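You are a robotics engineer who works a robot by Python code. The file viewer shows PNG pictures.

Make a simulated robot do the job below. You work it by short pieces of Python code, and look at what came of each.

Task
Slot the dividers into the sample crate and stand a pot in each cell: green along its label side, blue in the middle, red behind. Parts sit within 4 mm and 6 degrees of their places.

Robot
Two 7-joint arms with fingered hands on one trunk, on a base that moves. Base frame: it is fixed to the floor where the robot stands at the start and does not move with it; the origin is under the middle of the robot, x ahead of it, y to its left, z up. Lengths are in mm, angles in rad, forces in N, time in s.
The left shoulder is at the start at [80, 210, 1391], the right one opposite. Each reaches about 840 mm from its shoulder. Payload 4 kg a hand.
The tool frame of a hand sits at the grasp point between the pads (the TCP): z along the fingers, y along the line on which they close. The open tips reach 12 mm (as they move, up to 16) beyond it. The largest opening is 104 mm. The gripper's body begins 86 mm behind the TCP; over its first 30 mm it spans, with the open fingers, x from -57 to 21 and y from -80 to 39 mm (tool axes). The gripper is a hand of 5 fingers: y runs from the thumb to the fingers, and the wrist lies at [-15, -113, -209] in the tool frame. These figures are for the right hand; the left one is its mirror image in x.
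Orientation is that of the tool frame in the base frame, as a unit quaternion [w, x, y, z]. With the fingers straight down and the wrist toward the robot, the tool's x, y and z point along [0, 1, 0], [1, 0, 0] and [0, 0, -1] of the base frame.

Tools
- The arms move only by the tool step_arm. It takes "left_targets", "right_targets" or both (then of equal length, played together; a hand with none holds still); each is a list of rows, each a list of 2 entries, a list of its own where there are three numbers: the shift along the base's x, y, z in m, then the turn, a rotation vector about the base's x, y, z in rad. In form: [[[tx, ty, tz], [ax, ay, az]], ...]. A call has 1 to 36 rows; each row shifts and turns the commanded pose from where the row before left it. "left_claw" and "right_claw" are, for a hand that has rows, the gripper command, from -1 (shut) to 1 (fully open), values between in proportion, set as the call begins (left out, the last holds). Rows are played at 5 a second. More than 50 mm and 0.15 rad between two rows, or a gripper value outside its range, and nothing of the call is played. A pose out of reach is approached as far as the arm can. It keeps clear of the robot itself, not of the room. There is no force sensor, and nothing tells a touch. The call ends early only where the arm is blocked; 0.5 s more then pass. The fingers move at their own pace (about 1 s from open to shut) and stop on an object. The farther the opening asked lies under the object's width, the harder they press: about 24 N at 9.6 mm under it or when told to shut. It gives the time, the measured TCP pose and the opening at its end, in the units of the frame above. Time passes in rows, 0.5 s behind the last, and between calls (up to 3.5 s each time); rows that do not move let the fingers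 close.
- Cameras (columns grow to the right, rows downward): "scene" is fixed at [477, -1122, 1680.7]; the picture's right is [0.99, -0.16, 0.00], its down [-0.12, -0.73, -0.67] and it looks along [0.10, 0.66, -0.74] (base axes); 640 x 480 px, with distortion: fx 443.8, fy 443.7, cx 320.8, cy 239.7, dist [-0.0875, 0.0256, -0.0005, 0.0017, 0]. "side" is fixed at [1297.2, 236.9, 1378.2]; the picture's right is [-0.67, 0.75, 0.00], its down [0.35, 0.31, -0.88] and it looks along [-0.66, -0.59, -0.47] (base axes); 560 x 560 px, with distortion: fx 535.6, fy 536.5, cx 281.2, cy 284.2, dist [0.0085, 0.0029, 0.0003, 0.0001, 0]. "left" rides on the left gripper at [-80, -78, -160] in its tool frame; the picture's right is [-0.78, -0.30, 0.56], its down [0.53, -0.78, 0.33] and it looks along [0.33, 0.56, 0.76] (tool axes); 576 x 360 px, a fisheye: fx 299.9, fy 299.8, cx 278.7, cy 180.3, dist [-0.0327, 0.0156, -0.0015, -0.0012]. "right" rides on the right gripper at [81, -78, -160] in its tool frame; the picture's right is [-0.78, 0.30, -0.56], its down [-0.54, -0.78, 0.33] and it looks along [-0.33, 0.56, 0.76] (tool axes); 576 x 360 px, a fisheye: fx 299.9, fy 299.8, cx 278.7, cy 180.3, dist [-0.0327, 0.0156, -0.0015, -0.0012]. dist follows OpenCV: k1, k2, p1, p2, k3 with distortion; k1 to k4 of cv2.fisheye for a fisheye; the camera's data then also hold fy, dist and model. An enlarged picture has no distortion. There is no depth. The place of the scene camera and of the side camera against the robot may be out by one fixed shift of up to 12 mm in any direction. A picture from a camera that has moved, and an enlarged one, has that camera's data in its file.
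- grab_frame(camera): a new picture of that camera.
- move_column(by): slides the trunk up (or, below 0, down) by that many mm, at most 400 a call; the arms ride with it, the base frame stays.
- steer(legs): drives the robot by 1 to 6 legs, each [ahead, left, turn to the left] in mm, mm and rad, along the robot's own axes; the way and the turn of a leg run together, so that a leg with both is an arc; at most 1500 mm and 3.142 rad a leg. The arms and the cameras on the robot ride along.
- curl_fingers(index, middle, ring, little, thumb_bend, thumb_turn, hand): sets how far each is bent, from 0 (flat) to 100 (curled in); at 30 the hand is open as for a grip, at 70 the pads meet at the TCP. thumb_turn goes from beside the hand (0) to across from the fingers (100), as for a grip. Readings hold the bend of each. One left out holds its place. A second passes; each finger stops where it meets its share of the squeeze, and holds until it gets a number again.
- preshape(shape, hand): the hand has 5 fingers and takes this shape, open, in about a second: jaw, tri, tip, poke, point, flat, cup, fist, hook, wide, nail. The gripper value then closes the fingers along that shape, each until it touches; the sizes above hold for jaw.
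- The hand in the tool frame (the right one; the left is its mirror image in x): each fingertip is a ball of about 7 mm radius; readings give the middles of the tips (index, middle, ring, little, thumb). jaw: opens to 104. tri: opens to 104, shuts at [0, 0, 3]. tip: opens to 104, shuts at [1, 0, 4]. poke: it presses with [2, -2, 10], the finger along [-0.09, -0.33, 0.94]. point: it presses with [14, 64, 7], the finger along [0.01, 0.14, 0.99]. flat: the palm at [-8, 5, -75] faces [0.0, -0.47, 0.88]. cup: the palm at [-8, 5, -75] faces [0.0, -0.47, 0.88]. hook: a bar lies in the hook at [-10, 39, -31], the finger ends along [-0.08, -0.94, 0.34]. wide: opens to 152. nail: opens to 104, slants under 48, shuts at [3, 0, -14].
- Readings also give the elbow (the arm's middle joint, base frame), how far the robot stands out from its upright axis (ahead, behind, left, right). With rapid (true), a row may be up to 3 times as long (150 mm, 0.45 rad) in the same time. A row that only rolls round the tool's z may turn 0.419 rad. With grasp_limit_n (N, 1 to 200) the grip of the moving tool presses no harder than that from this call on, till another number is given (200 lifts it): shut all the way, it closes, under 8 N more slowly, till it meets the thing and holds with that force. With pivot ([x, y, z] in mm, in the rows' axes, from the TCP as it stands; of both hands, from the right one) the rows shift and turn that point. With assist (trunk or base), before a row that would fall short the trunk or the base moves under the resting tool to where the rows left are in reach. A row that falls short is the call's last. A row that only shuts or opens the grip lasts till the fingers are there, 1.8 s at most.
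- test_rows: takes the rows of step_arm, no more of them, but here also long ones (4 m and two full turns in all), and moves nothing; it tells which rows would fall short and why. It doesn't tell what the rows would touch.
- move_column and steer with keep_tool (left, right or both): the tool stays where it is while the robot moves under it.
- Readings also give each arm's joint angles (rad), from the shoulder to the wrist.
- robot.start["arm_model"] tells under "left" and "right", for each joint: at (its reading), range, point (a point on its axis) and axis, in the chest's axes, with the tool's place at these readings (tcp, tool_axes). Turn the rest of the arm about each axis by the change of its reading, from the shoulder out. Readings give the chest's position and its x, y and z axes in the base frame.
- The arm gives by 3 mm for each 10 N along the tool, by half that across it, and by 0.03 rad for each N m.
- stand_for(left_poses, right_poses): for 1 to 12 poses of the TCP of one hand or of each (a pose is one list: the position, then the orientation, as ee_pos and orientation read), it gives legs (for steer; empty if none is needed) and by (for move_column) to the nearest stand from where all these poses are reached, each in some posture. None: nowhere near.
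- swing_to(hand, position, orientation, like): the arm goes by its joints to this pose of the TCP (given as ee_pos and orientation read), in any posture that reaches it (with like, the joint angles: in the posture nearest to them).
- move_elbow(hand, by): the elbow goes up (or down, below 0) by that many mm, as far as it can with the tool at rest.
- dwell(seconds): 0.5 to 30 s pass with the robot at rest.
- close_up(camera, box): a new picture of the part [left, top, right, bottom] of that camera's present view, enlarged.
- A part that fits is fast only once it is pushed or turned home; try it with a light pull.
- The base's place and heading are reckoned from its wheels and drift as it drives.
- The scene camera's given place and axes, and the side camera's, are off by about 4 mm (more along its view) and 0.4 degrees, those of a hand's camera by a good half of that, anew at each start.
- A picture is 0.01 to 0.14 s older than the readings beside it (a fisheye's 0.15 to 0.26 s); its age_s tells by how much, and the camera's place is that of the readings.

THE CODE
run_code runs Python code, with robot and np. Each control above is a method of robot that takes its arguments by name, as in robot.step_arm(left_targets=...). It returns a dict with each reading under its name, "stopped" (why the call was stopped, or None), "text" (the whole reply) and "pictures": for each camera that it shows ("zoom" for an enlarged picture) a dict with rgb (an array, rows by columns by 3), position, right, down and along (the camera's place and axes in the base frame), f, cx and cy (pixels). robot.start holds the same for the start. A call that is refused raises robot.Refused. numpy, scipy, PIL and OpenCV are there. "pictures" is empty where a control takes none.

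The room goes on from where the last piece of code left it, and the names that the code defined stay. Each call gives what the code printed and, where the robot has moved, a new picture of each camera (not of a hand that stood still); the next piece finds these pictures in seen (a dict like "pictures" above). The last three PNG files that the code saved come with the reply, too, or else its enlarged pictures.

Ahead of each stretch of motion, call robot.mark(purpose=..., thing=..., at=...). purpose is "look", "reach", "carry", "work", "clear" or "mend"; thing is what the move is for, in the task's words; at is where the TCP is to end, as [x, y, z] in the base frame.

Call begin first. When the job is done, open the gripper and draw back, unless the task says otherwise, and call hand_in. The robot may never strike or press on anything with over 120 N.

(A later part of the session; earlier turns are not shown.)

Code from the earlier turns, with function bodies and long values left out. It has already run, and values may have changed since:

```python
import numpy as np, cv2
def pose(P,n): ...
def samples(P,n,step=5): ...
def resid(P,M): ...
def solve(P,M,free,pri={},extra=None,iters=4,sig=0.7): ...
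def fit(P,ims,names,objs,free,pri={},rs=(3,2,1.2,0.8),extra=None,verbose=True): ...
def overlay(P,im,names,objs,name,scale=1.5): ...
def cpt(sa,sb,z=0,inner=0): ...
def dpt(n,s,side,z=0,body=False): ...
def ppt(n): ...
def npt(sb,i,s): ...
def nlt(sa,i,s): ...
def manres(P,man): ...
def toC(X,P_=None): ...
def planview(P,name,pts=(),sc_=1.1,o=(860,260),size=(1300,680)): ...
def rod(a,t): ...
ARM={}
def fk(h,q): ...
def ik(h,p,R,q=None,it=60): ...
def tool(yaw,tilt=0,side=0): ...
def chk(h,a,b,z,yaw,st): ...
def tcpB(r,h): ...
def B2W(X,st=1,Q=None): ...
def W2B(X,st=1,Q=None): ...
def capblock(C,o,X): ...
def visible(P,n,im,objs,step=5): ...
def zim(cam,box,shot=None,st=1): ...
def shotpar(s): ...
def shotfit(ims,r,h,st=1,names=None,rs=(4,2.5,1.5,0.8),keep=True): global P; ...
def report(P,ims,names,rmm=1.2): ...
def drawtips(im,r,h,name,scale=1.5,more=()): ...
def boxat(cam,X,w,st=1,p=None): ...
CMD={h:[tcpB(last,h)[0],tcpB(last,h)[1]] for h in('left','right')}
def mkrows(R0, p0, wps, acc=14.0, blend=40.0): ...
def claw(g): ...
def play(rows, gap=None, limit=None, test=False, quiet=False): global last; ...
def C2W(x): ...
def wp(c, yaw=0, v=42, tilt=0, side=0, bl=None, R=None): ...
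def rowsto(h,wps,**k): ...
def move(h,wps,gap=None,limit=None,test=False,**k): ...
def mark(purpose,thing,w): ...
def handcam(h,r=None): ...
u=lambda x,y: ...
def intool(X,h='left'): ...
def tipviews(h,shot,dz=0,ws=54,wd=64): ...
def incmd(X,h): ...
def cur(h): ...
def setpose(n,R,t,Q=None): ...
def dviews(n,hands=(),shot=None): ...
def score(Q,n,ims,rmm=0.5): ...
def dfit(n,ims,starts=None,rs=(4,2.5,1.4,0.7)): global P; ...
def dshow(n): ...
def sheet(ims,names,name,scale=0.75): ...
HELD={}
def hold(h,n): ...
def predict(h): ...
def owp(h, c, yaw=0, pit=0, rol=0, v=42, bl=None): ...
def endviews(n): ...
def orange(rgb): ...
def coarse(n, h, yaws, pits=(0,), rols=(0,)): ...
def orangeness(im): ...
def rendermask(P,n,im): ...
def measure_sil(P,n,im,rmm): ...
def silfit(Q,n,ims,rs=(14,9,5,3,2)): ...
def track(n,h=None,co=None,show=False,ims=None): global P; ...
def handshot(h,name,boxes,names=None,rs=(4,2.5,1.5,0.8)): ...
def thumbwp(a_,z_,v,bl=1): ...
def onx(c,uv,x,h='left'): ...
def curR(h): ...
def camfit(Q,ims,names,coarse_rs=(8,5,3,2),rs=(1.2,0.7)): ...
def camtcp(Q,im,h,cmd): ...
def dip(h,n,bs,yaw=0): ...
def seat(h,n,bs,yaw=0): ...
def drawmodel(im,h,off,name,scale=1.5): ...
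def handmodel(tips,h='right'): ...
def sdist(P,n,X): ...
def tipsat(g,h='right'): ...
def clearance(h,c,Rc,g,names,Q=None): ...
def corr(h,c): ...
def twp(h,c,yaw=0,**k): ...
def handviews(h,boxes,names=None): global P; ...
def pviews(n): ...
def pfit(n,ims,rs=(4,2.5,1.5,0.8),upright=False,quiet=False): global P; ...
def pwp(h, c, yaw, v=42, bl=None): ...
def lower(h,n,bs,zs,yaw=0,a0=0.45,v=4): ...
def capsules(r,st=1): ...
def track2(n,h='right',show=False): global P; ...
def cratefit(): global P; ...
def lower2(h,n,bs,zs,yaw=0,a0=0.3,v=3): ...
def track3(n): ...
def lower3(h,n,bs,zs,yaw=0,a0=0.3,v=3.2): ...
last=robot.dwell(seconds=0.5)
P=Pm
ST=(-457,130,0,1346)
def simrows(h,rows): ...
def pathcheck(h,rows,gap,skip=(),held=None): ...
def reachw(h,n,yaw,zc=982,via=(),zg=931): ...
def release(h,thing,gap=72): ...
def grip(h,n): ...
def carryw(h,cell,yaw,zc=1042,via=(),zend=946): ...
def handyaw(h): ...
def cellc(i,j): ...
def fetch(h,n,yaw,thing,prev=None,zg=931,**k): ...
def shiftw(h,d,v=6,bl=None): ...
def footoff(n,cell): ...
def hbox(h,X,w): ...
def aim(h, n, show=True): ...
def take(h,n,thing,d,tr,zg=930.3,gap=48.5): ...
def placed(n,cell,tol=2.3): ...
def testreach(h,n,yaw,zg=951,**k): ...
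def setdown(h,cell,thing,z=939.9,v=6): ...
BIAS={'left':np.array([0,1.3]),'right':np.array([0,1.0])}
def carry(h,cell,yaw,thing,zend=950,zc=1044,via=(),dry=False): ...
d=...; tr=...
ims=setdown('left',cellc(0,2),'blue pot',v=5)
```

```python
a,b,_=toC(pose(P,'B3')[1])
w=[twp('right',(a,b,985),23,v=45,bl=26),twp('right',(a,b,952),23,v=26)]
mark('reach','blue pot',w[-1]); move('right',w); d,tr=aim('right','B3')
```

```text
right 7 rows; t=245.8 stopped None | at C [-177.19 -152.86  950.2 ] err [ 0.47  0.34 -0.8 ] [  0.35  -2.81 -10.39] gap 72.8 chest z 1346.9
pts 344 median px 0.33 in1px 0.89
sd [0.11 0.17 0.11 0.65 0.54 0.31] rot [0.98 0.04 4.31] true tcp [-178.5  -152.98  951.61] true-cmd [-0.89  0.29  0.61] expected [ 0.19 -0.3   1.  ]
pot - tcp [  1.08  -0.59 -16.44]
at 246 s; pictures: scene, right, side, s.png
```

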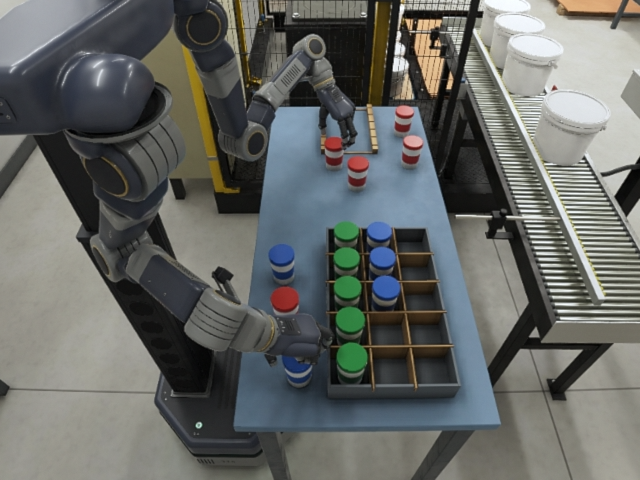

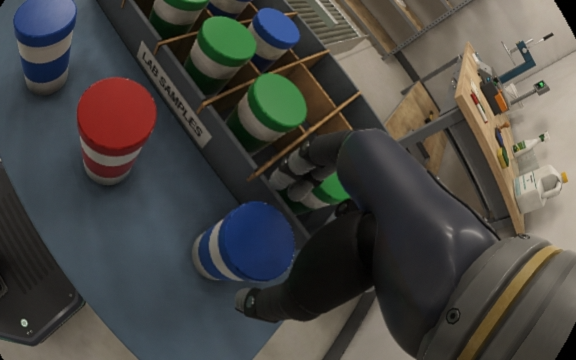

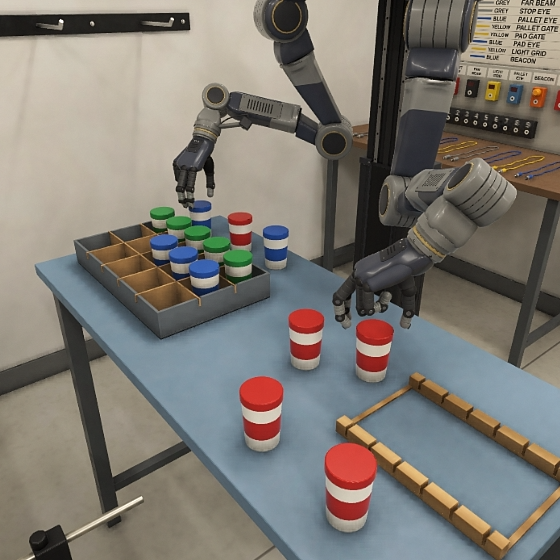

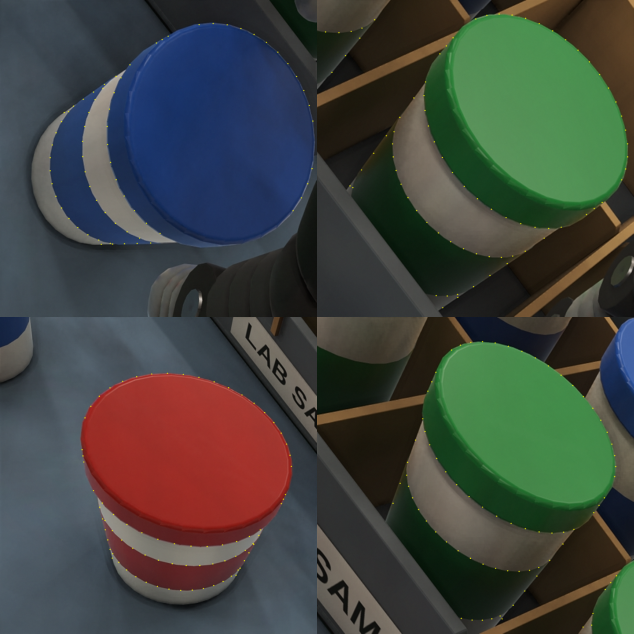

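```python
ims=take('right','B3','blue pot',d,tr,zg=930.8)
BIAS['right']=np.array([0.6,1.0])
ims=carry('right',cellc(0,-1),45,'blue pot',zc=1044)
if ims: sheet(ims,['B3','B1','crate'],'s.png',0.8)
```

```text
right 2 rows; t=246.5 stopped None | at C [-177.94 -153.88  930.2 ] err [-1.41  0.18  0.01] [  1.58  -1.23 -10.39] gap 72.8 chest z 1346.9
right 1 rows; t=247.8 stopped None | at C [-177.74 -153.85  930.4 ] err [-1.21  0.18  0.21] [  0.35  -2.81 -10.39] gap 48.9 chest z 1346.9
B3 pts [49, 41] med 0.10 top [-177.13 -153.45  935.18] foot [-177.13 -153.47  849.85] tilt 0.0 sd [0.13 0.08 0.1 ]
in hand [ 0.6 -0.4 -5. ]
tips [[8.6, 30.9, 4.6], [-8.2, 30.4, 3.7], [-25.4, -7.3, -60.7], [-35.9, -7.7, -67.7], [0.0, -33.8, 3.5]]
13 every row is in reach
hand clear {'G3': 23.0, 'G4': 19.7, 'B1': 16.5} | pot clear {'G3': 16.7, 'G4': 19.0, 'crate': 8.5, 'B1': 22.7}
right 13 rows; t=251.5 stopped None | at C [  0.48 -77.93 946.4 ] err [ 0.06  1.84 -0.1 ] [-2.9  -0.91 -4.25] gap 50.1 chest z 1346.6
B3 pts [43, 28] med 0.15 top [ -1.01 -78.81 950.3 ] foot [ -2.25 -79.03 864.98] tilt 0.8 sd [0.13 0.09 0.12]
in hand [ 1.88 -0.54 -3.8 ]
off [-1.16 -0.9 ]
at 252 s; pictures: scene, right, side, s.png
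```

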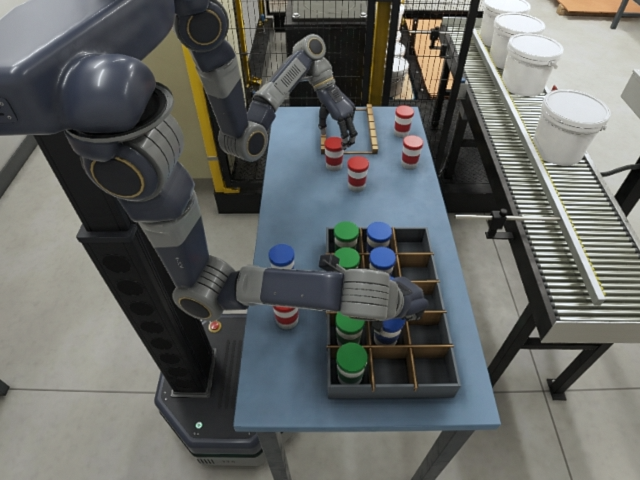

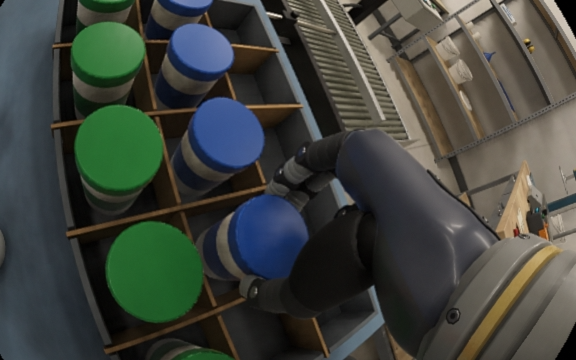

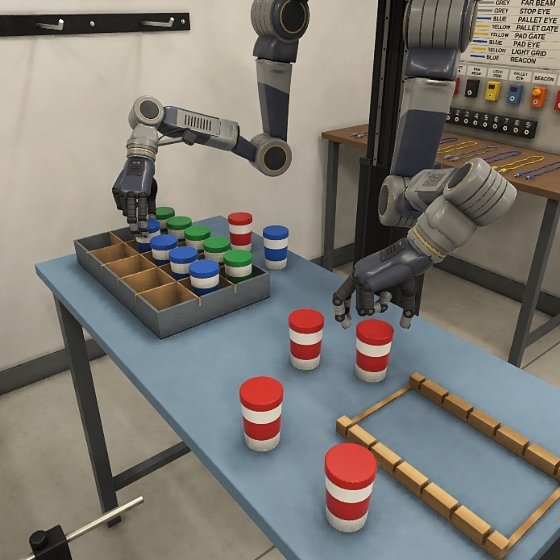

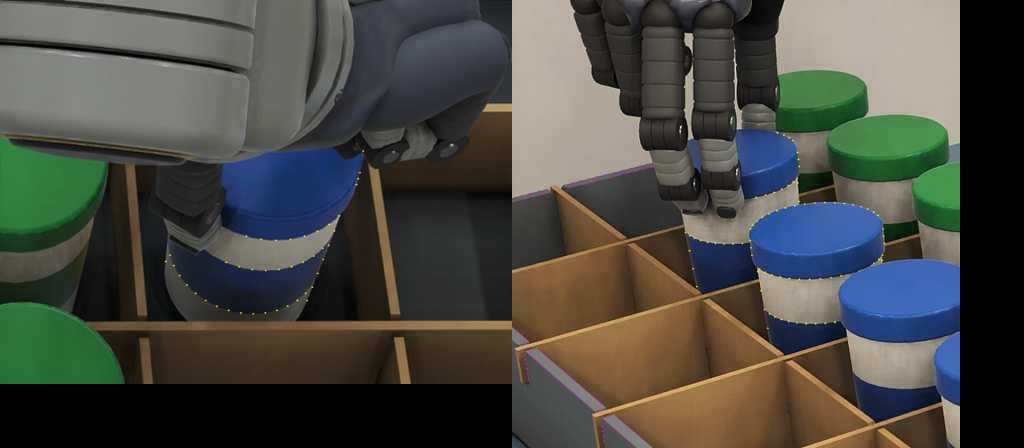

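```python
ims=setdown('right',cellc(0,-1),'blue pot',v=5,z=939.8)
print(placed('B3',cellc(0,-1)))
def testpick(h,n,yaw):
    a,b,_=toC(pose(P,n)[1]); w=reachw(h,n,yaw,zc=985,zg=930)+[twp(h,(a,b,1040),yaw)]; w[-2]=w[-2][:3]+(0.1,)
    print(yaw,[float(np.round(chk(h,a,b,z,yaw,ST)[0],2)) for z in (930,985,1037)],robot.test_rows(**{h+'_targets':rowsto(h,w)})['text'].splitlines()[0])
for y in (45,60,70,10): testpick('right','B2',y)
for y in (45,60,70): testpick('right','R1',y)
```

```text
right 3 rows; t=252.6 stopped None | at C [  3.55 -78.17 936.9 ] err [1.09 0.41 0.9 ] [-2.9  -0.91 -4.25] gap 50.1 chest z 1346.6
B3 pts [36, 20] med 0.16 top [  0.44 -77.9  940.56] foot [ -1.12 -77.94 855.24] tilt 1.0 sd [0.14 0.11 0.14]
off cell: top [0.29 0.01] foot [-1.27 -0.02]
True
45 [0.38, 0.21, 0.08] every row is in reach
60 [0.4, 0.24, 0.12] every row is in reach
70 [0.43, 0.28, 0.16] every row is in reach
10 [0.43, 0.27, 0.15] every row is in reach
45 [0.36, 0.19, 0.06] right hand would fall short: row 14 (row 14: the arm would meet the robot's body; short by 9.0 mm and 0.0 rad; the last pose is in reach with the trunk moved by 50.0 mm; with assist the robot looks for a place from which the rows are in reach)
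60 [0.41, 0.26, 0.13] every row is in reach
70 [0.46, 0.31, 0.19] every row is in reach
at 253 s; pictures: scene, right, side, 1119_zoom.png, 1120_zoom.png
```

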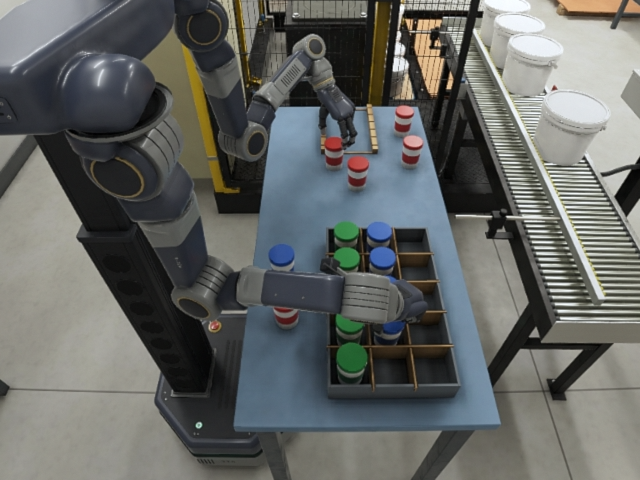

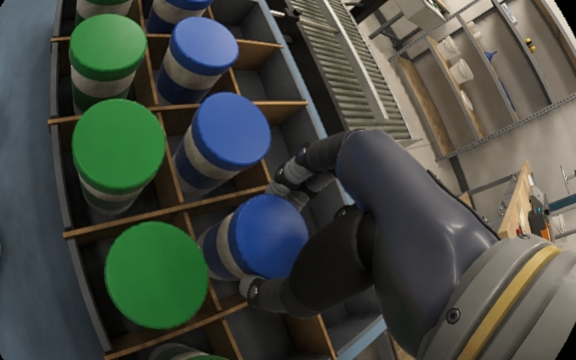

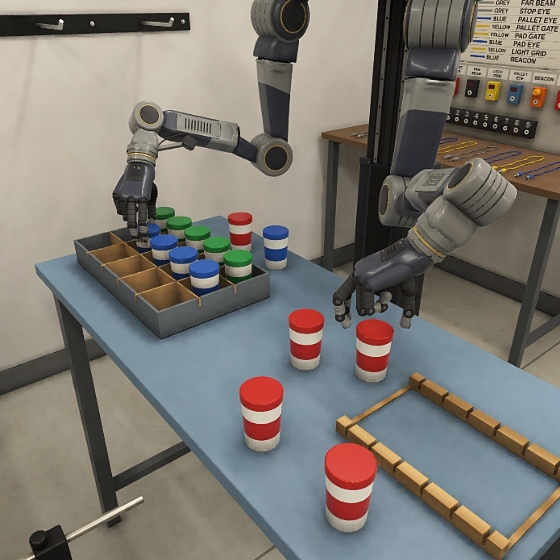

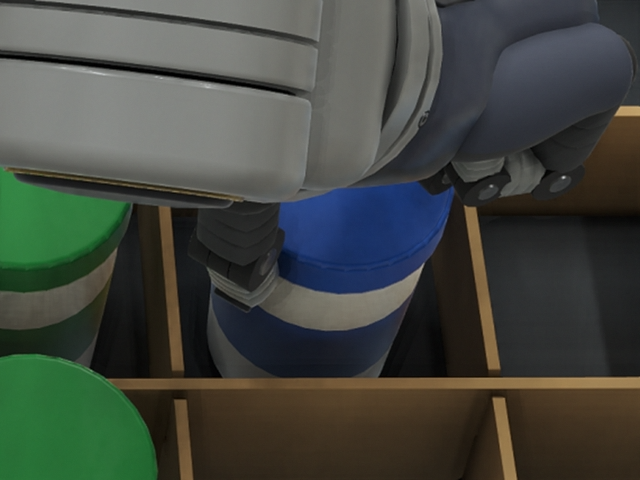

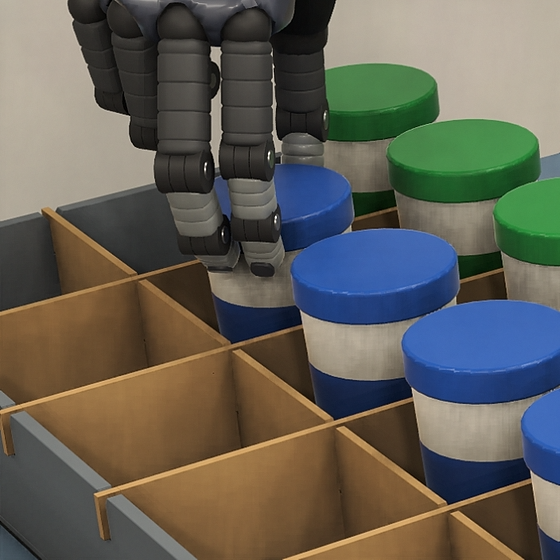

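```python
if testreach('right','B2',62):
    fetch('right','B2',62,'blue pot',prev='blue pot',zg=952); pfit('B3',pviews('B3')); d,tr=aim('right','B2')
```

```text
11 every row is in reach
hand clear {'B1': 11.9, 'G3': 20.8, 'G4': 29.9, 'B3': 5.5, 'B2': 11.3} | pot clear {}
right 1 rows; t=254.1 stopped None | at C [  3.76 -78.24 936.9 ] err [1.29 0.31 0.9 ] [-4.69 -0.   -6.94] gap 74.3 chest z 1346.6
right 11 rows; t=256.7 stopped None | at C [-219.62   94.36  950.  ] err [ 0.14  1.66 -1.  ] [ 3.8  -1.26 -7.65] gap 74.3 chest z 1345.7
elbow [-538.35 -117.03 1097.2 ]
B3 pts [74, 46] med 0.29 top [ -0.92 -77.91 940.21] foot [ -0.93 -78.21 854.88] tilt 0.2 sd [0.07 0.09 0.08]
pts 283 median px 0.28 in1px 0.89
sd [0.14 0.16 0.15 0.72 0.49 0.16] rot [ 3.11 -0.23  3.79] true tcp [-221.01   92.51  954.6 ] true-cmd [-1.5  -0.19  3.6 ] expected [-0.92 -0.49  1.  ]
pot - tcp [  0.59  -0.3  -19.43]
at 257 s; pictures: scene, right, side, s.png
```

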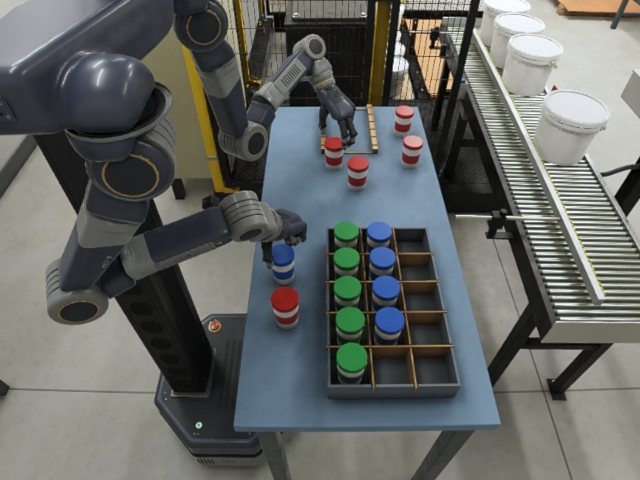

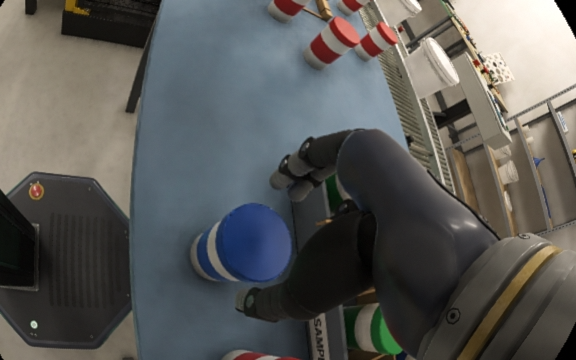

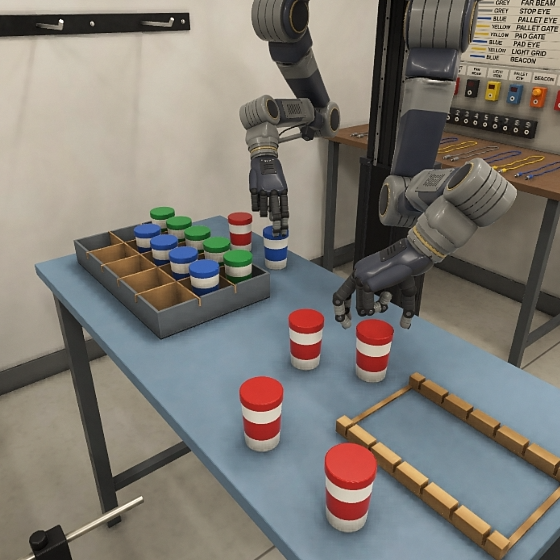

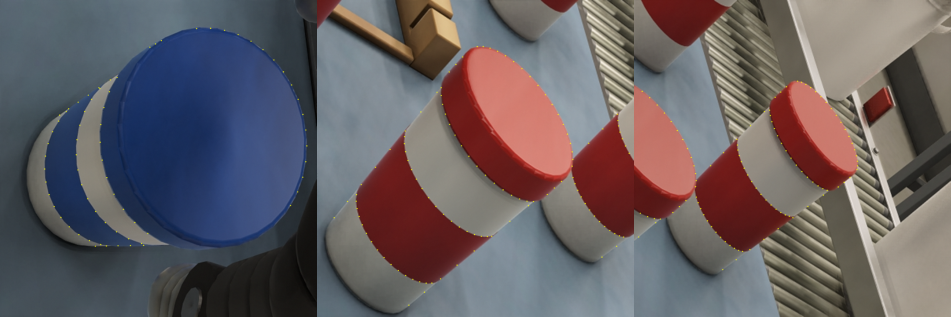

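```python
tr[2]=953.3
ims=take('right','B2','blue pot',d,tr,zg=930.6)
BIAS['right']=np.array([0.,0.6])
ims=carry('right',cellc(0,-2),45,'blue pot',zc=1044)
if ims: sheet(ims,['B2','B3','crate'],'s.png',0.8)
```

```text
right 3 rows; t=257.6 stopped None | at C [-220.97   94.56  928.3 ] err [-1.7   2.45 -0.  ] [ 1.9  -0.63 -7.65] gap 74.3 chest z 1345.7
right 1 rows; t=258.7 stopped None | at C [-220.77   94.59  928.4 ] err [-1.5   2.45  0.1 ] [ 3.8  -1.26 -7.65] gap 48.5 chest z 1345.7
B2 pts [50, 54] med 0.10 top [-220.     92.77  935.17] foot [-219.92   92.81  849.84] tilt 0.1 sd [0.12 0.11 0.09]
in hand [ 1.13 -0.18 -6.87]
tips [[8.7, 32.2, 3.6], [-9.1, 32.4, 4.2], [-25.0, -6.6, -60.1], [-36.4, -7.0, -65.2], [-0.8, -33.6, 2.6]]
16 every row is in reach
hand clear {'G4': 22.2, 'B3': 16.3} | pot clear {'G2': 19.2, 'R1': 26.5, 'crate': 9.3, 'G3': 19.5, 'G4': 17.5, 'B3': 18.7}
right 16 rows; t=262.4 stopped None | at C [   0.36 -157.98  944.7 ] err [ 0.46 -0.41  0.07] [-5.41 -2.79 -2.47] gap 50.5 chest z 1346.1
B2 pts [35, 28] med 0.16 top [  -0.15 -158.15  950.99] foot [  -0.77 -158.09  865.66] tilt 0.4 sd [0.16 0.09 0.12]
in hand [-0.35 -0.36 -6.36]
off [-0.3  -2.48]
at 262 s; pictures: scene, right, side, s.png
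```

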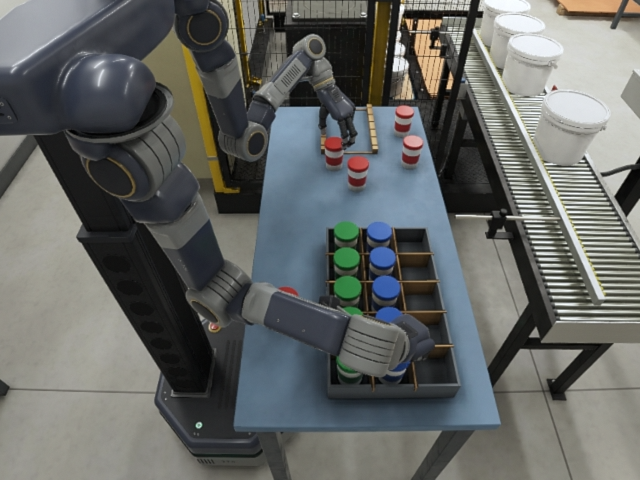

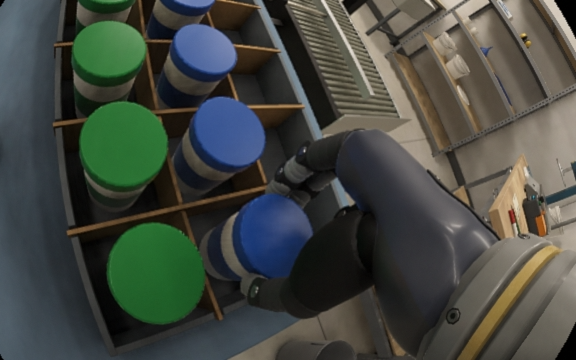

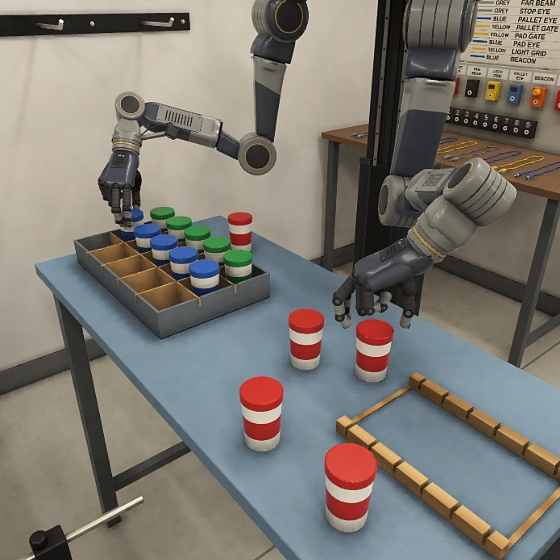

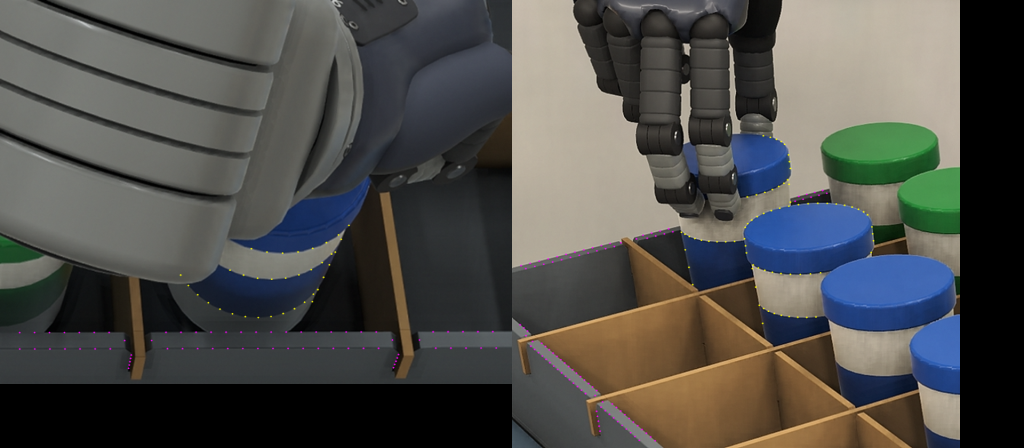

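```python
ims=setdown('right',cellc(0,-2),'blue pot',v=5,z=939.8)
testpick('right','R1',68)
if placed('B2',cellc(0,-2)) and testreach('right','R1',68):
    fetch('right','R1',68,'red pot',prev='blue pot',zg=952); pfit('B2',pviews('B2')); d,tr=aim('right','R1')
```

```text
right 3 rows; t=263.5 stopped None | at C [   0.92 -154.36  933.6 ] err [0.56 0.78 0.16] [-7.2  -1.89 -2.46] gap 50.5 chest z 1346.1
B2 pts [35, 20] med 0.16 top [   0.72 -155.19  940.4 ] foot [  -0.36 -155.28  855.08] tilt 0.7 sd [0.17 0.11 0.15]
off cell: top [0.57 0.48] foot [-0.51  0.39]
68 [0.45, 0.3, 0.18] every row is in reach
11 every row is in reach
hand clear {'G4': 18.2, 'B2': 6.2, 'B3': 9.7, 'R1': 11.3} | pot clear {}
right 1 rows; t=265.0 stopped None | at C [   0.9  -154.26  933.1 ] err [ 0.56  0.88 -0.34] [-7.2  -1.89 -2.46] gap 71.9 chest z 1346.1
right 11 rows; t=267.6 stopped None | at C [-207.16  -21.99  950.5 ] err [-0.07  1.83 -0.5 ] [-5.45 -4.72 -1.64] gap 72.0 chest z 1344.9
elbow [-516.19  -48.76 1084.3 ]
B2 pts [81, 47] med 0.21 top [  -0.13 -155.13  940.16] foot [  -0.27 -155.2   854.83] tilt 0.1 sd [0.07 0.08 0.08]
pts 249 median px 0.31 in1px 0.88
sd [0.18 0.16 0.13 0.74 0.86 0.16] rot [ 2.87 -2.41  6.16] true tcp [-207.77  -23.68  955.28] true-cmd [-0.96  0.11  4.28] expected [-0.39 -0.43  1.  ]
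pot - tcp [  0.57  -0.55 -20.1 ]
at 268 s; pictures: scene, right, side, s.png
```

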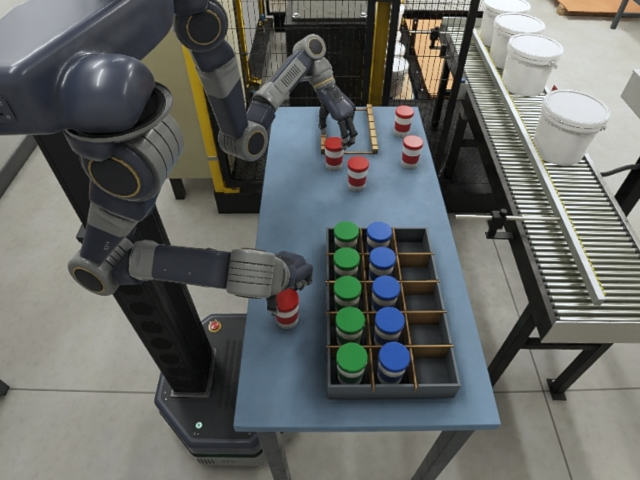

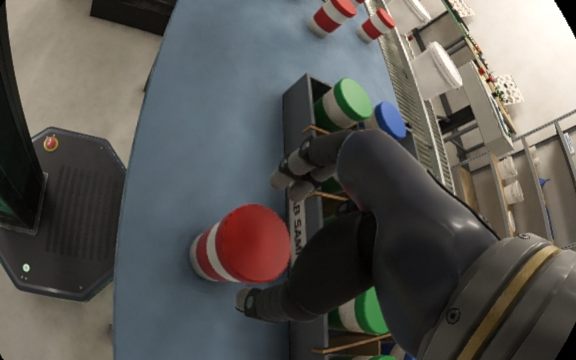

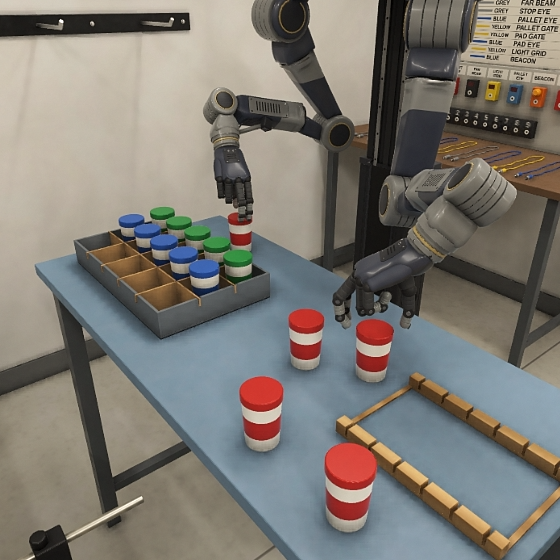

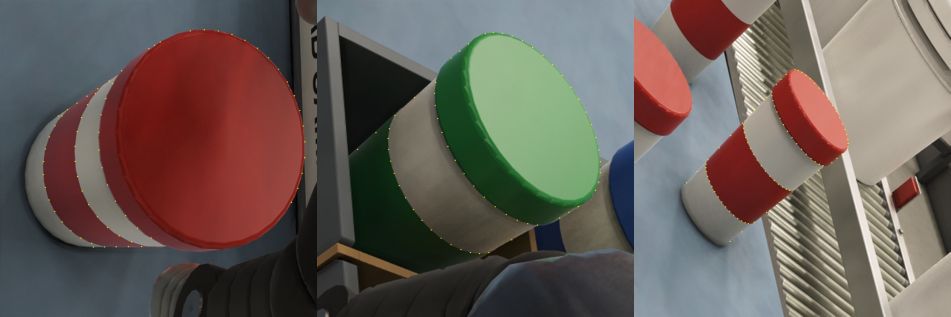

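```python
tr[2]=952.3
ims=take('right','R1','red pot',d,tr,zg=930.6)
BIAS['right']=np.array([0.,-0.3])
ims=carry('right',cellc(1,-2),45,'red pot',zc=1044)
if ims: sheet(ims,['R1','B2','crate'],'s.png',0.8)
```

```text
right 2 rows; t=268.5 stopped None | at C [-205.91  -22.91  928.6 ] err [ 0.55  1.36 -0.7 ] [-3.52 -5.25 -5.5 ] gap 72.0 chest z 1344.9
right 1 rows; t=269.8 stopped None | at C [-206.08  -22.44  928.3 ] err [ 0.45  1.86 -1.  ] [-5.45 -4.72 -1.64] gap 50.2 chest z 1344.9
R1 pts [45, 54] med 0.13 top [-207.04  -23.98  935.16] foot [-206.99  -24.07  849.83] tilt 0.1 sd [0.13 0.12 0.1 ]
in hand [ 0.88  0.03 -5.86]
tips [[9.1, 32.3, 3.9], [-9.3, 31.9, 4.1], [-24.7, -6.7, -60.6], [-35.8, -7.5, -66.7], [-0.5, -32.9, 3.2]]
15 right hand would fall short: row 10, 11 (row 10: joint 1, 2 at its end (1 is at the shoulder); short by 21.0 mm and 0.017 rad; another posture of the arm reaches the last pose; with assist the robot looks for a place from which the rows are in reach)
hand clear {'B2': 22.6} | pot clear {'G2': 26.5, 'G3': 19.1, 'G4': 21.5, 'B3': 19.5, 'crate': 9.8, 'B2': 16.1}
right hand would fall short: row 10, 11 (row 10: joint 1, 2 at its end (1 is at the shoulder); short by 21.0 mm and 0.017 rad; another posture of the arm reaches the last pose; with assist the robot looks for a place from which the rows are in reach)
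right fingertips at the last pose, as now bent (base frame): [[769.0, -765.0, 942.0], [779.0, -780.0, 942.0], [756.0, -816.0, 1007.0], [763.0, -825.0, 1012.0], [721.0, -811.0, 943.0]]
at 270 s; pictures: scene, right, side, 1162_zoom.png, 1163_zoom.png
```

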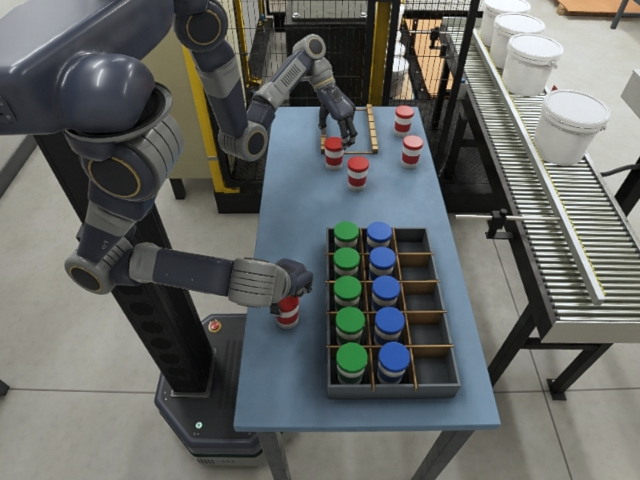

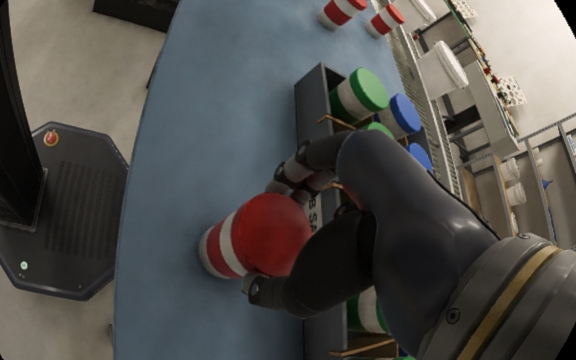

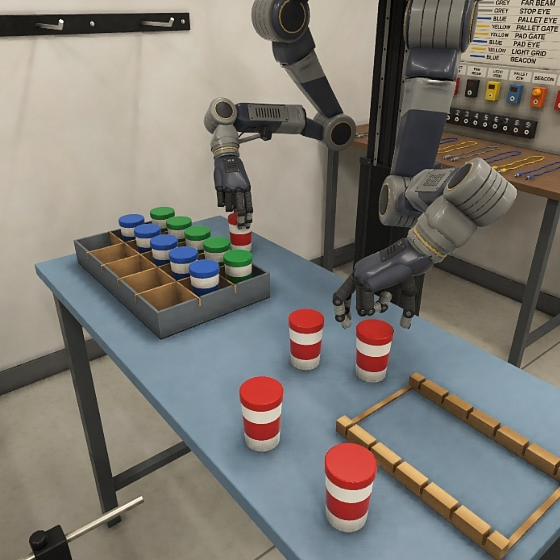

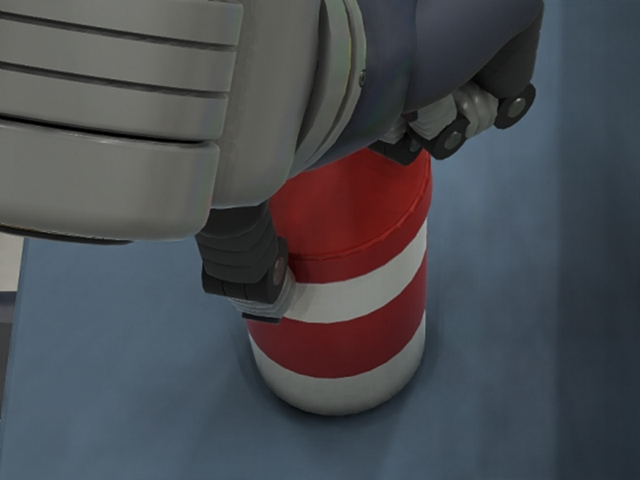

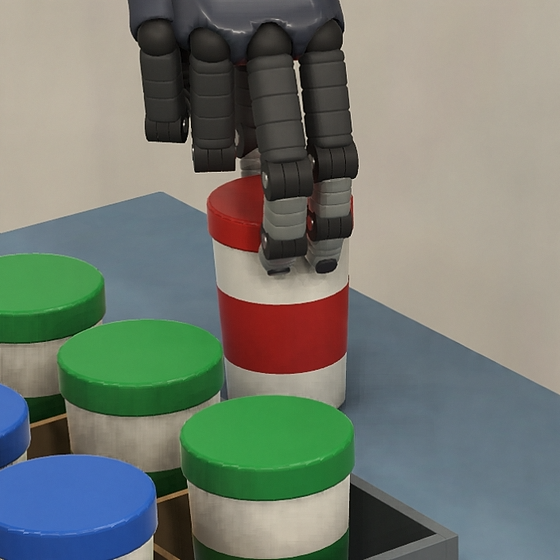

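```python
print(last['right_joint angles'],ARM['right']['lim'].T)
cell=cellc(1,-2); h='right'
t=toC(pose(P,'R1')[1])
def trial(name,w,**k):
    rows=rowsto(h,w,**k); txt=robot.test_rows(right_targets=rows)['text'].splitlines()[0]; print(name,len(rows),txt[:170])
for yaw in (35,45,58):
    trial('straight %d'%yaw,carryw(h,cell,yaw,zc=1044,zend=951))
for via,vy in [((-110,-160),50),((-110,-160),68),((-60,-40),45),((-60,-40),68),((-100,-70),35),((-100,-70),80)]:
    trial('via %s %d'%(via,vy),carryw(h,cell,45,zc=1044,zend=951,via=[pwp(h,(*via,1045),vy,v=45,bl=80)]))
w=carryw(h,cell,45,zc=1044,zend=951); w[1]=w[1][:2]+(28,)+w[1][3:]; trial('slow',w)
```

```text
[0.171, -0.468, 0.145, 2.142, 0.705, -1.593, -1.435] [[-1.87 -1.15 -2.57  0.03 -2.86 -2.01 -3.  ]
 [ 1.87  2.16  2.57  2.57  2.86  2.01  3.  ]]
straight 35 15 right hand would fall short: row 10, 11 (row 10: joint 1, 2 at its end (1 is at the shoulder); short by 10.0 mm and 0.017 rad; another posture of the arm reaches the last
straight 45 15 right hand would fall short: row 10, 11 (row 10: joint 1, 2 at its end (1 is at the shoulder); short by 23.0 mm and 0.035 rad; another posture of the arm reaches the last
straight 58 15 right hand would fall short: row 10, 11 (row 10: joint 1, 2 at its end (1 is at the shoulder); short by 45.0 mm and 0.017 rad; another posture of the arm reaches the last
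via (-110, -160) 50 16 right hand would fall short: row 11, 12 (row 11: joint 1, 2 at its end (1 is at the shoulder); short by 11.0 mm and 0.0 rad; another posture of the arm reaches the last p
via (-110, -160) 68 16 right hand would fall short: row 11, 12 (row 11: joint 1, 2 at its end (1 is at the shoulder); short by 16.0 mm and 0.035 rad; another posture of the arm reaches the last
via (-60, -40) 45 15 every row is in reach
via (-60, -40) 68 15 right hand would fall short: row 9, 10, 11 (row 9: joint 1, 2 at its end (1 is at the shoulder); short by 34.0 mm and 0.07 rad; another posture of the arm reaches the las
via (-100, -70) 35 16 every row is in reach
via (-100, -70) 80 15 right hand would fall short: row 10, 11 (row 10: joint 1, 2 at its end (1 is at the shoulder); short by 42.0 mm and 0.122 rad; another posture of the arm reaches the last
slow 19 right hand would fall short: row 14, 15 (row 14: joint 1, 2 at its end (1 is at the shoulder); short by 29.0 mm and 0.035 rad; another posture of the arm reaches the last
at 270 s; pictures: scene, side
```

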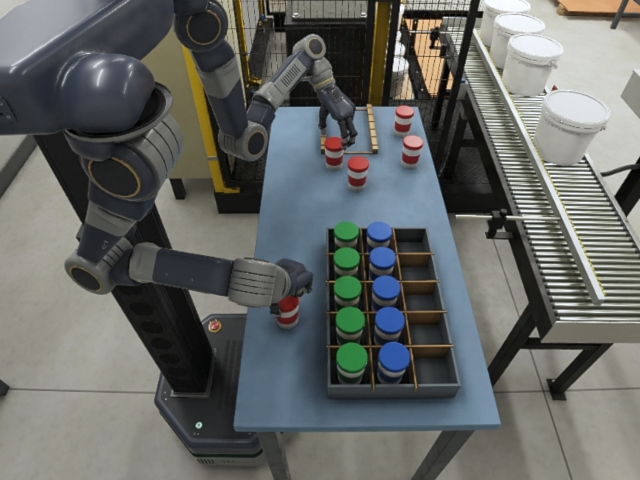

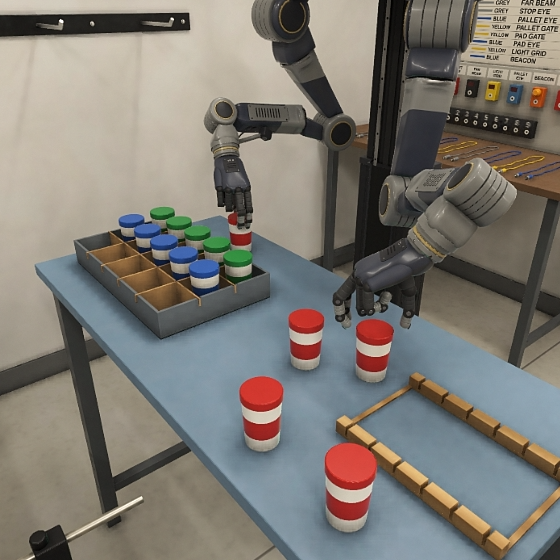

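```python
for via in [(-130,-55),(-100,-65),(-70,-75),(-100,-40),(-60,-40)]:
    s=''
    for vy in (15,25,35,45):
        w=carryw(h,cell,42,zc=1044,zend=951,via=[pwp(h,(*via,1045),vy,v=45,bl=80)])
        txt=robot.test_rows(right_targets=rowsto(h,w))['text'].splitlines()[0]; s+=' %d:%s'%(vy,'ok' if 'every' in txt else txt[28:70])
    print(via,s)
```

```text
(-130, -55)  15:ok 25:ok 35:ok 45:ok
(-100, -65)  15:ok 25:ok 35:ok 45:ok
(-70, -75)  15:ok 25:ok 35:ok 45:ok
(-100, -40)  15:ok 25:ok 35:ok 45:ok
(-60, -40)  15:ok 25:ok 35:ok 45:ok
at 270 s; pictures: scene, side
```

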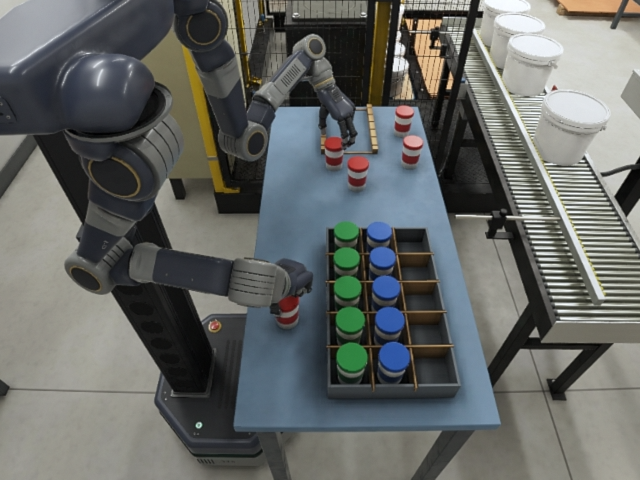

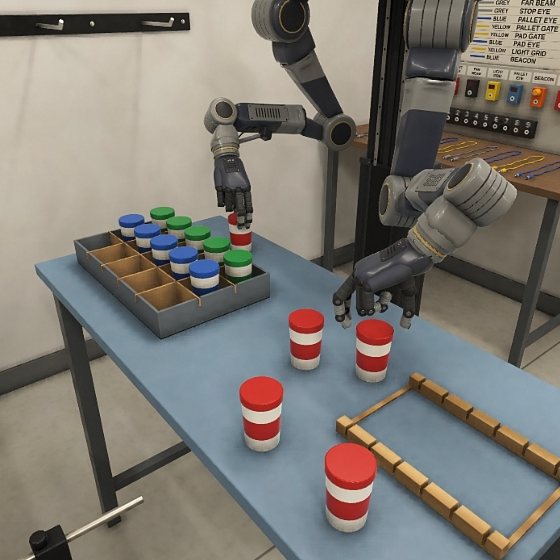

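```python
ims=carry('right',cellc(1,-2),38,'red pot',zc=1046,zend=1018,via=[pwp('right',(-100,-65,1047),36,v=45,bl=80)])
print(last['right_joint angles'])
if ims: sheet(ims,['R1','B2','crate'],'s.png',0.8)
```

```text
14 every row is in reach
hand clear {} | pot clear {'G2': 24.7, 'G3': 21.2, 'G4': 25.9, 'B3': 21.7, 'B2': 20.9}
right 14 rows; t=273.1 stopped None | at C [  76.76 -154.11 1013.7 ] err [-0.5   3.11  0.06] [  0.91   3.63 -10.12] gap 50.2 chest z 1345.1
R1 pts [42, 60] med 0.12 top [  76.33 -155.43 1019.  ] foot [  74.37 -154.32  933.7 ] tilt 1.5 sd [0.12 0.08 0.07]
in hand [ 2.19 -0.07 -5.36]
off [-1.64  0.25]
[0.283, 0.543, 0.183, 1.477, 0.478, -1.682, -0.97]
at 273 s; pictures: scene, right, side, s.png
```

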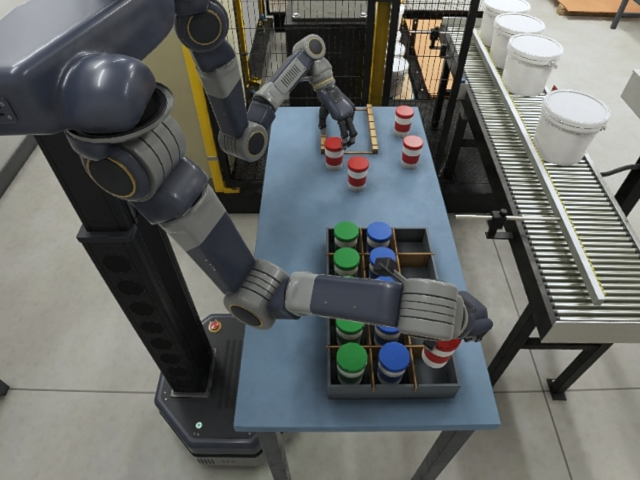

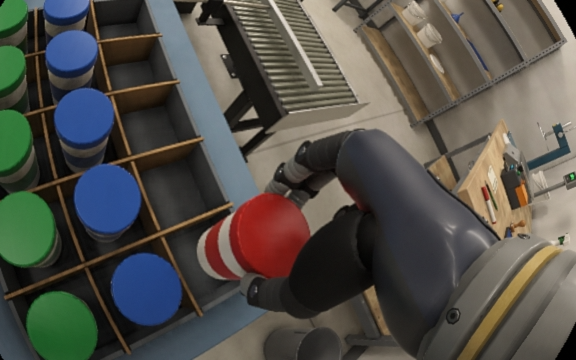

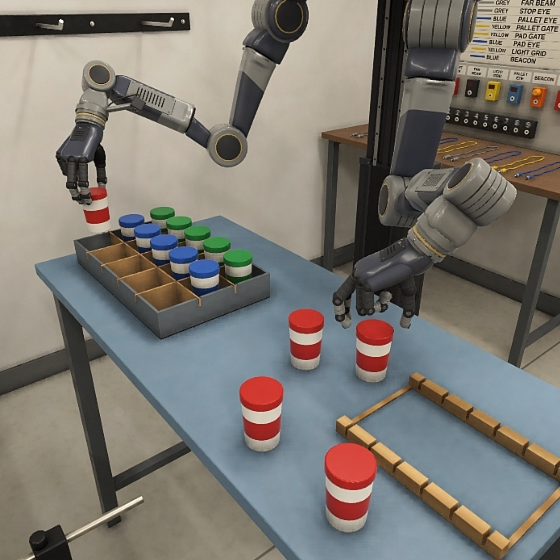

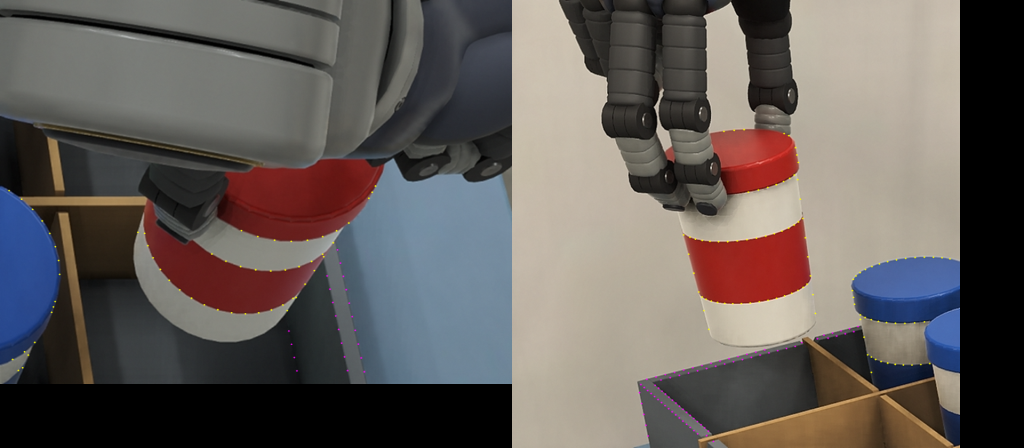

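```python
def lowerin(h,cell,thing,z=948):
    n=HELD[h][0]; to,fo=footoff(n,cell); d=-(0.55*fo+0.45*to); dz=z-toC(pose(P,n)[1])[2]
    w=[shiftw(h,(d[0],d[1],dz*0.3),v=26,bl=10),shiftw(h,(d[0],d[1],dz),v=26)]; rows=rowsto(h,w)
    txt=robot.test_rows(**{h+'_targets':rows})['text']; print(txt.splitlines()[0]); pathcheck(h,rows,50,held=n)
    if 'every row' not in txt: return None
    mark('carry',thing,w[-1]); play({h:rows}); predict(h); ims=pviews(n); pfit(n,ims); hold(h,n); print(footoff(n,cell)); return ims
ims=lowerin('right',cellc(1,-2),'red pot')
if ims:
    ims=setdown('right',cellc(1,-2),'red pot',v=5,z=939.8); sheet(ims,['R1','B2','crate'],'s.png',0.8)
c=cur('right')
for tgt in [(-120,-320,1010),(-165,-290,995),(-60,-340,1010)]:
    w=[(W2B(C2W([c[0],c[1],990])),CMD['right'][0],40,22),twp('right',tgt,20,v=45)]
    rows=rowsto('right',w); print(robot.test_rows(right_targets=rows)['text'].splitlines()[0]); pathcheck('right',rows,72)
```

```text
every row is in reach
hand clear {'B2': 21.4} | pot clear {'B2': 20.4, 'crate': 11.2}
right 5 rows; t=274.4 stopped None | at C [  79.39 -157.34  942.2 ] err [-0.95  0.78 -0.44] [ 2.34 -1.85 -7.39] gap 50.2 chest z 1345.1
R1 pts [37, 41] med 0.15 top [  78.95 -156.86  948.01] foot [  77.7  -156.07  862.69] tilt 1.0 sd [0.15 0.08 0.09]
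in hand [ 1.8  -0.49 -5.37]
(array([ 0.98, -1.19]), array([-0.27, -0.4 ]))
right 2 rows; t=275.1 stopped None | at C [  80.01 -156.13  934.5 ] err [0.03 1.09 0.07] [-0.4  -2.56 -7.39] gap 50.1 chest z 1345.1
R1 pts [38, 39] med 0.11 top [  79.44 -155.95  940.6 ] foot [  78.55 -154.66  855.29] tilt 1.1 sd [0.15 0.09 0.1 ]
off cell: top [ 1.47 -0.27] foot [0.58 1.02]
every row is in reach
hand clear {'B2': 16.2, 'R1': 6.1} | pot clear {}
every row is in reach
hand clear {'B2': 16.2, 'R1': 6.1} | pot clear {}
every row is in reach
hand clear {'B2': 16.2, 'R1': 6.1} | pot clear {}
at 275 s; pictures: scene, right, side, s.png
```

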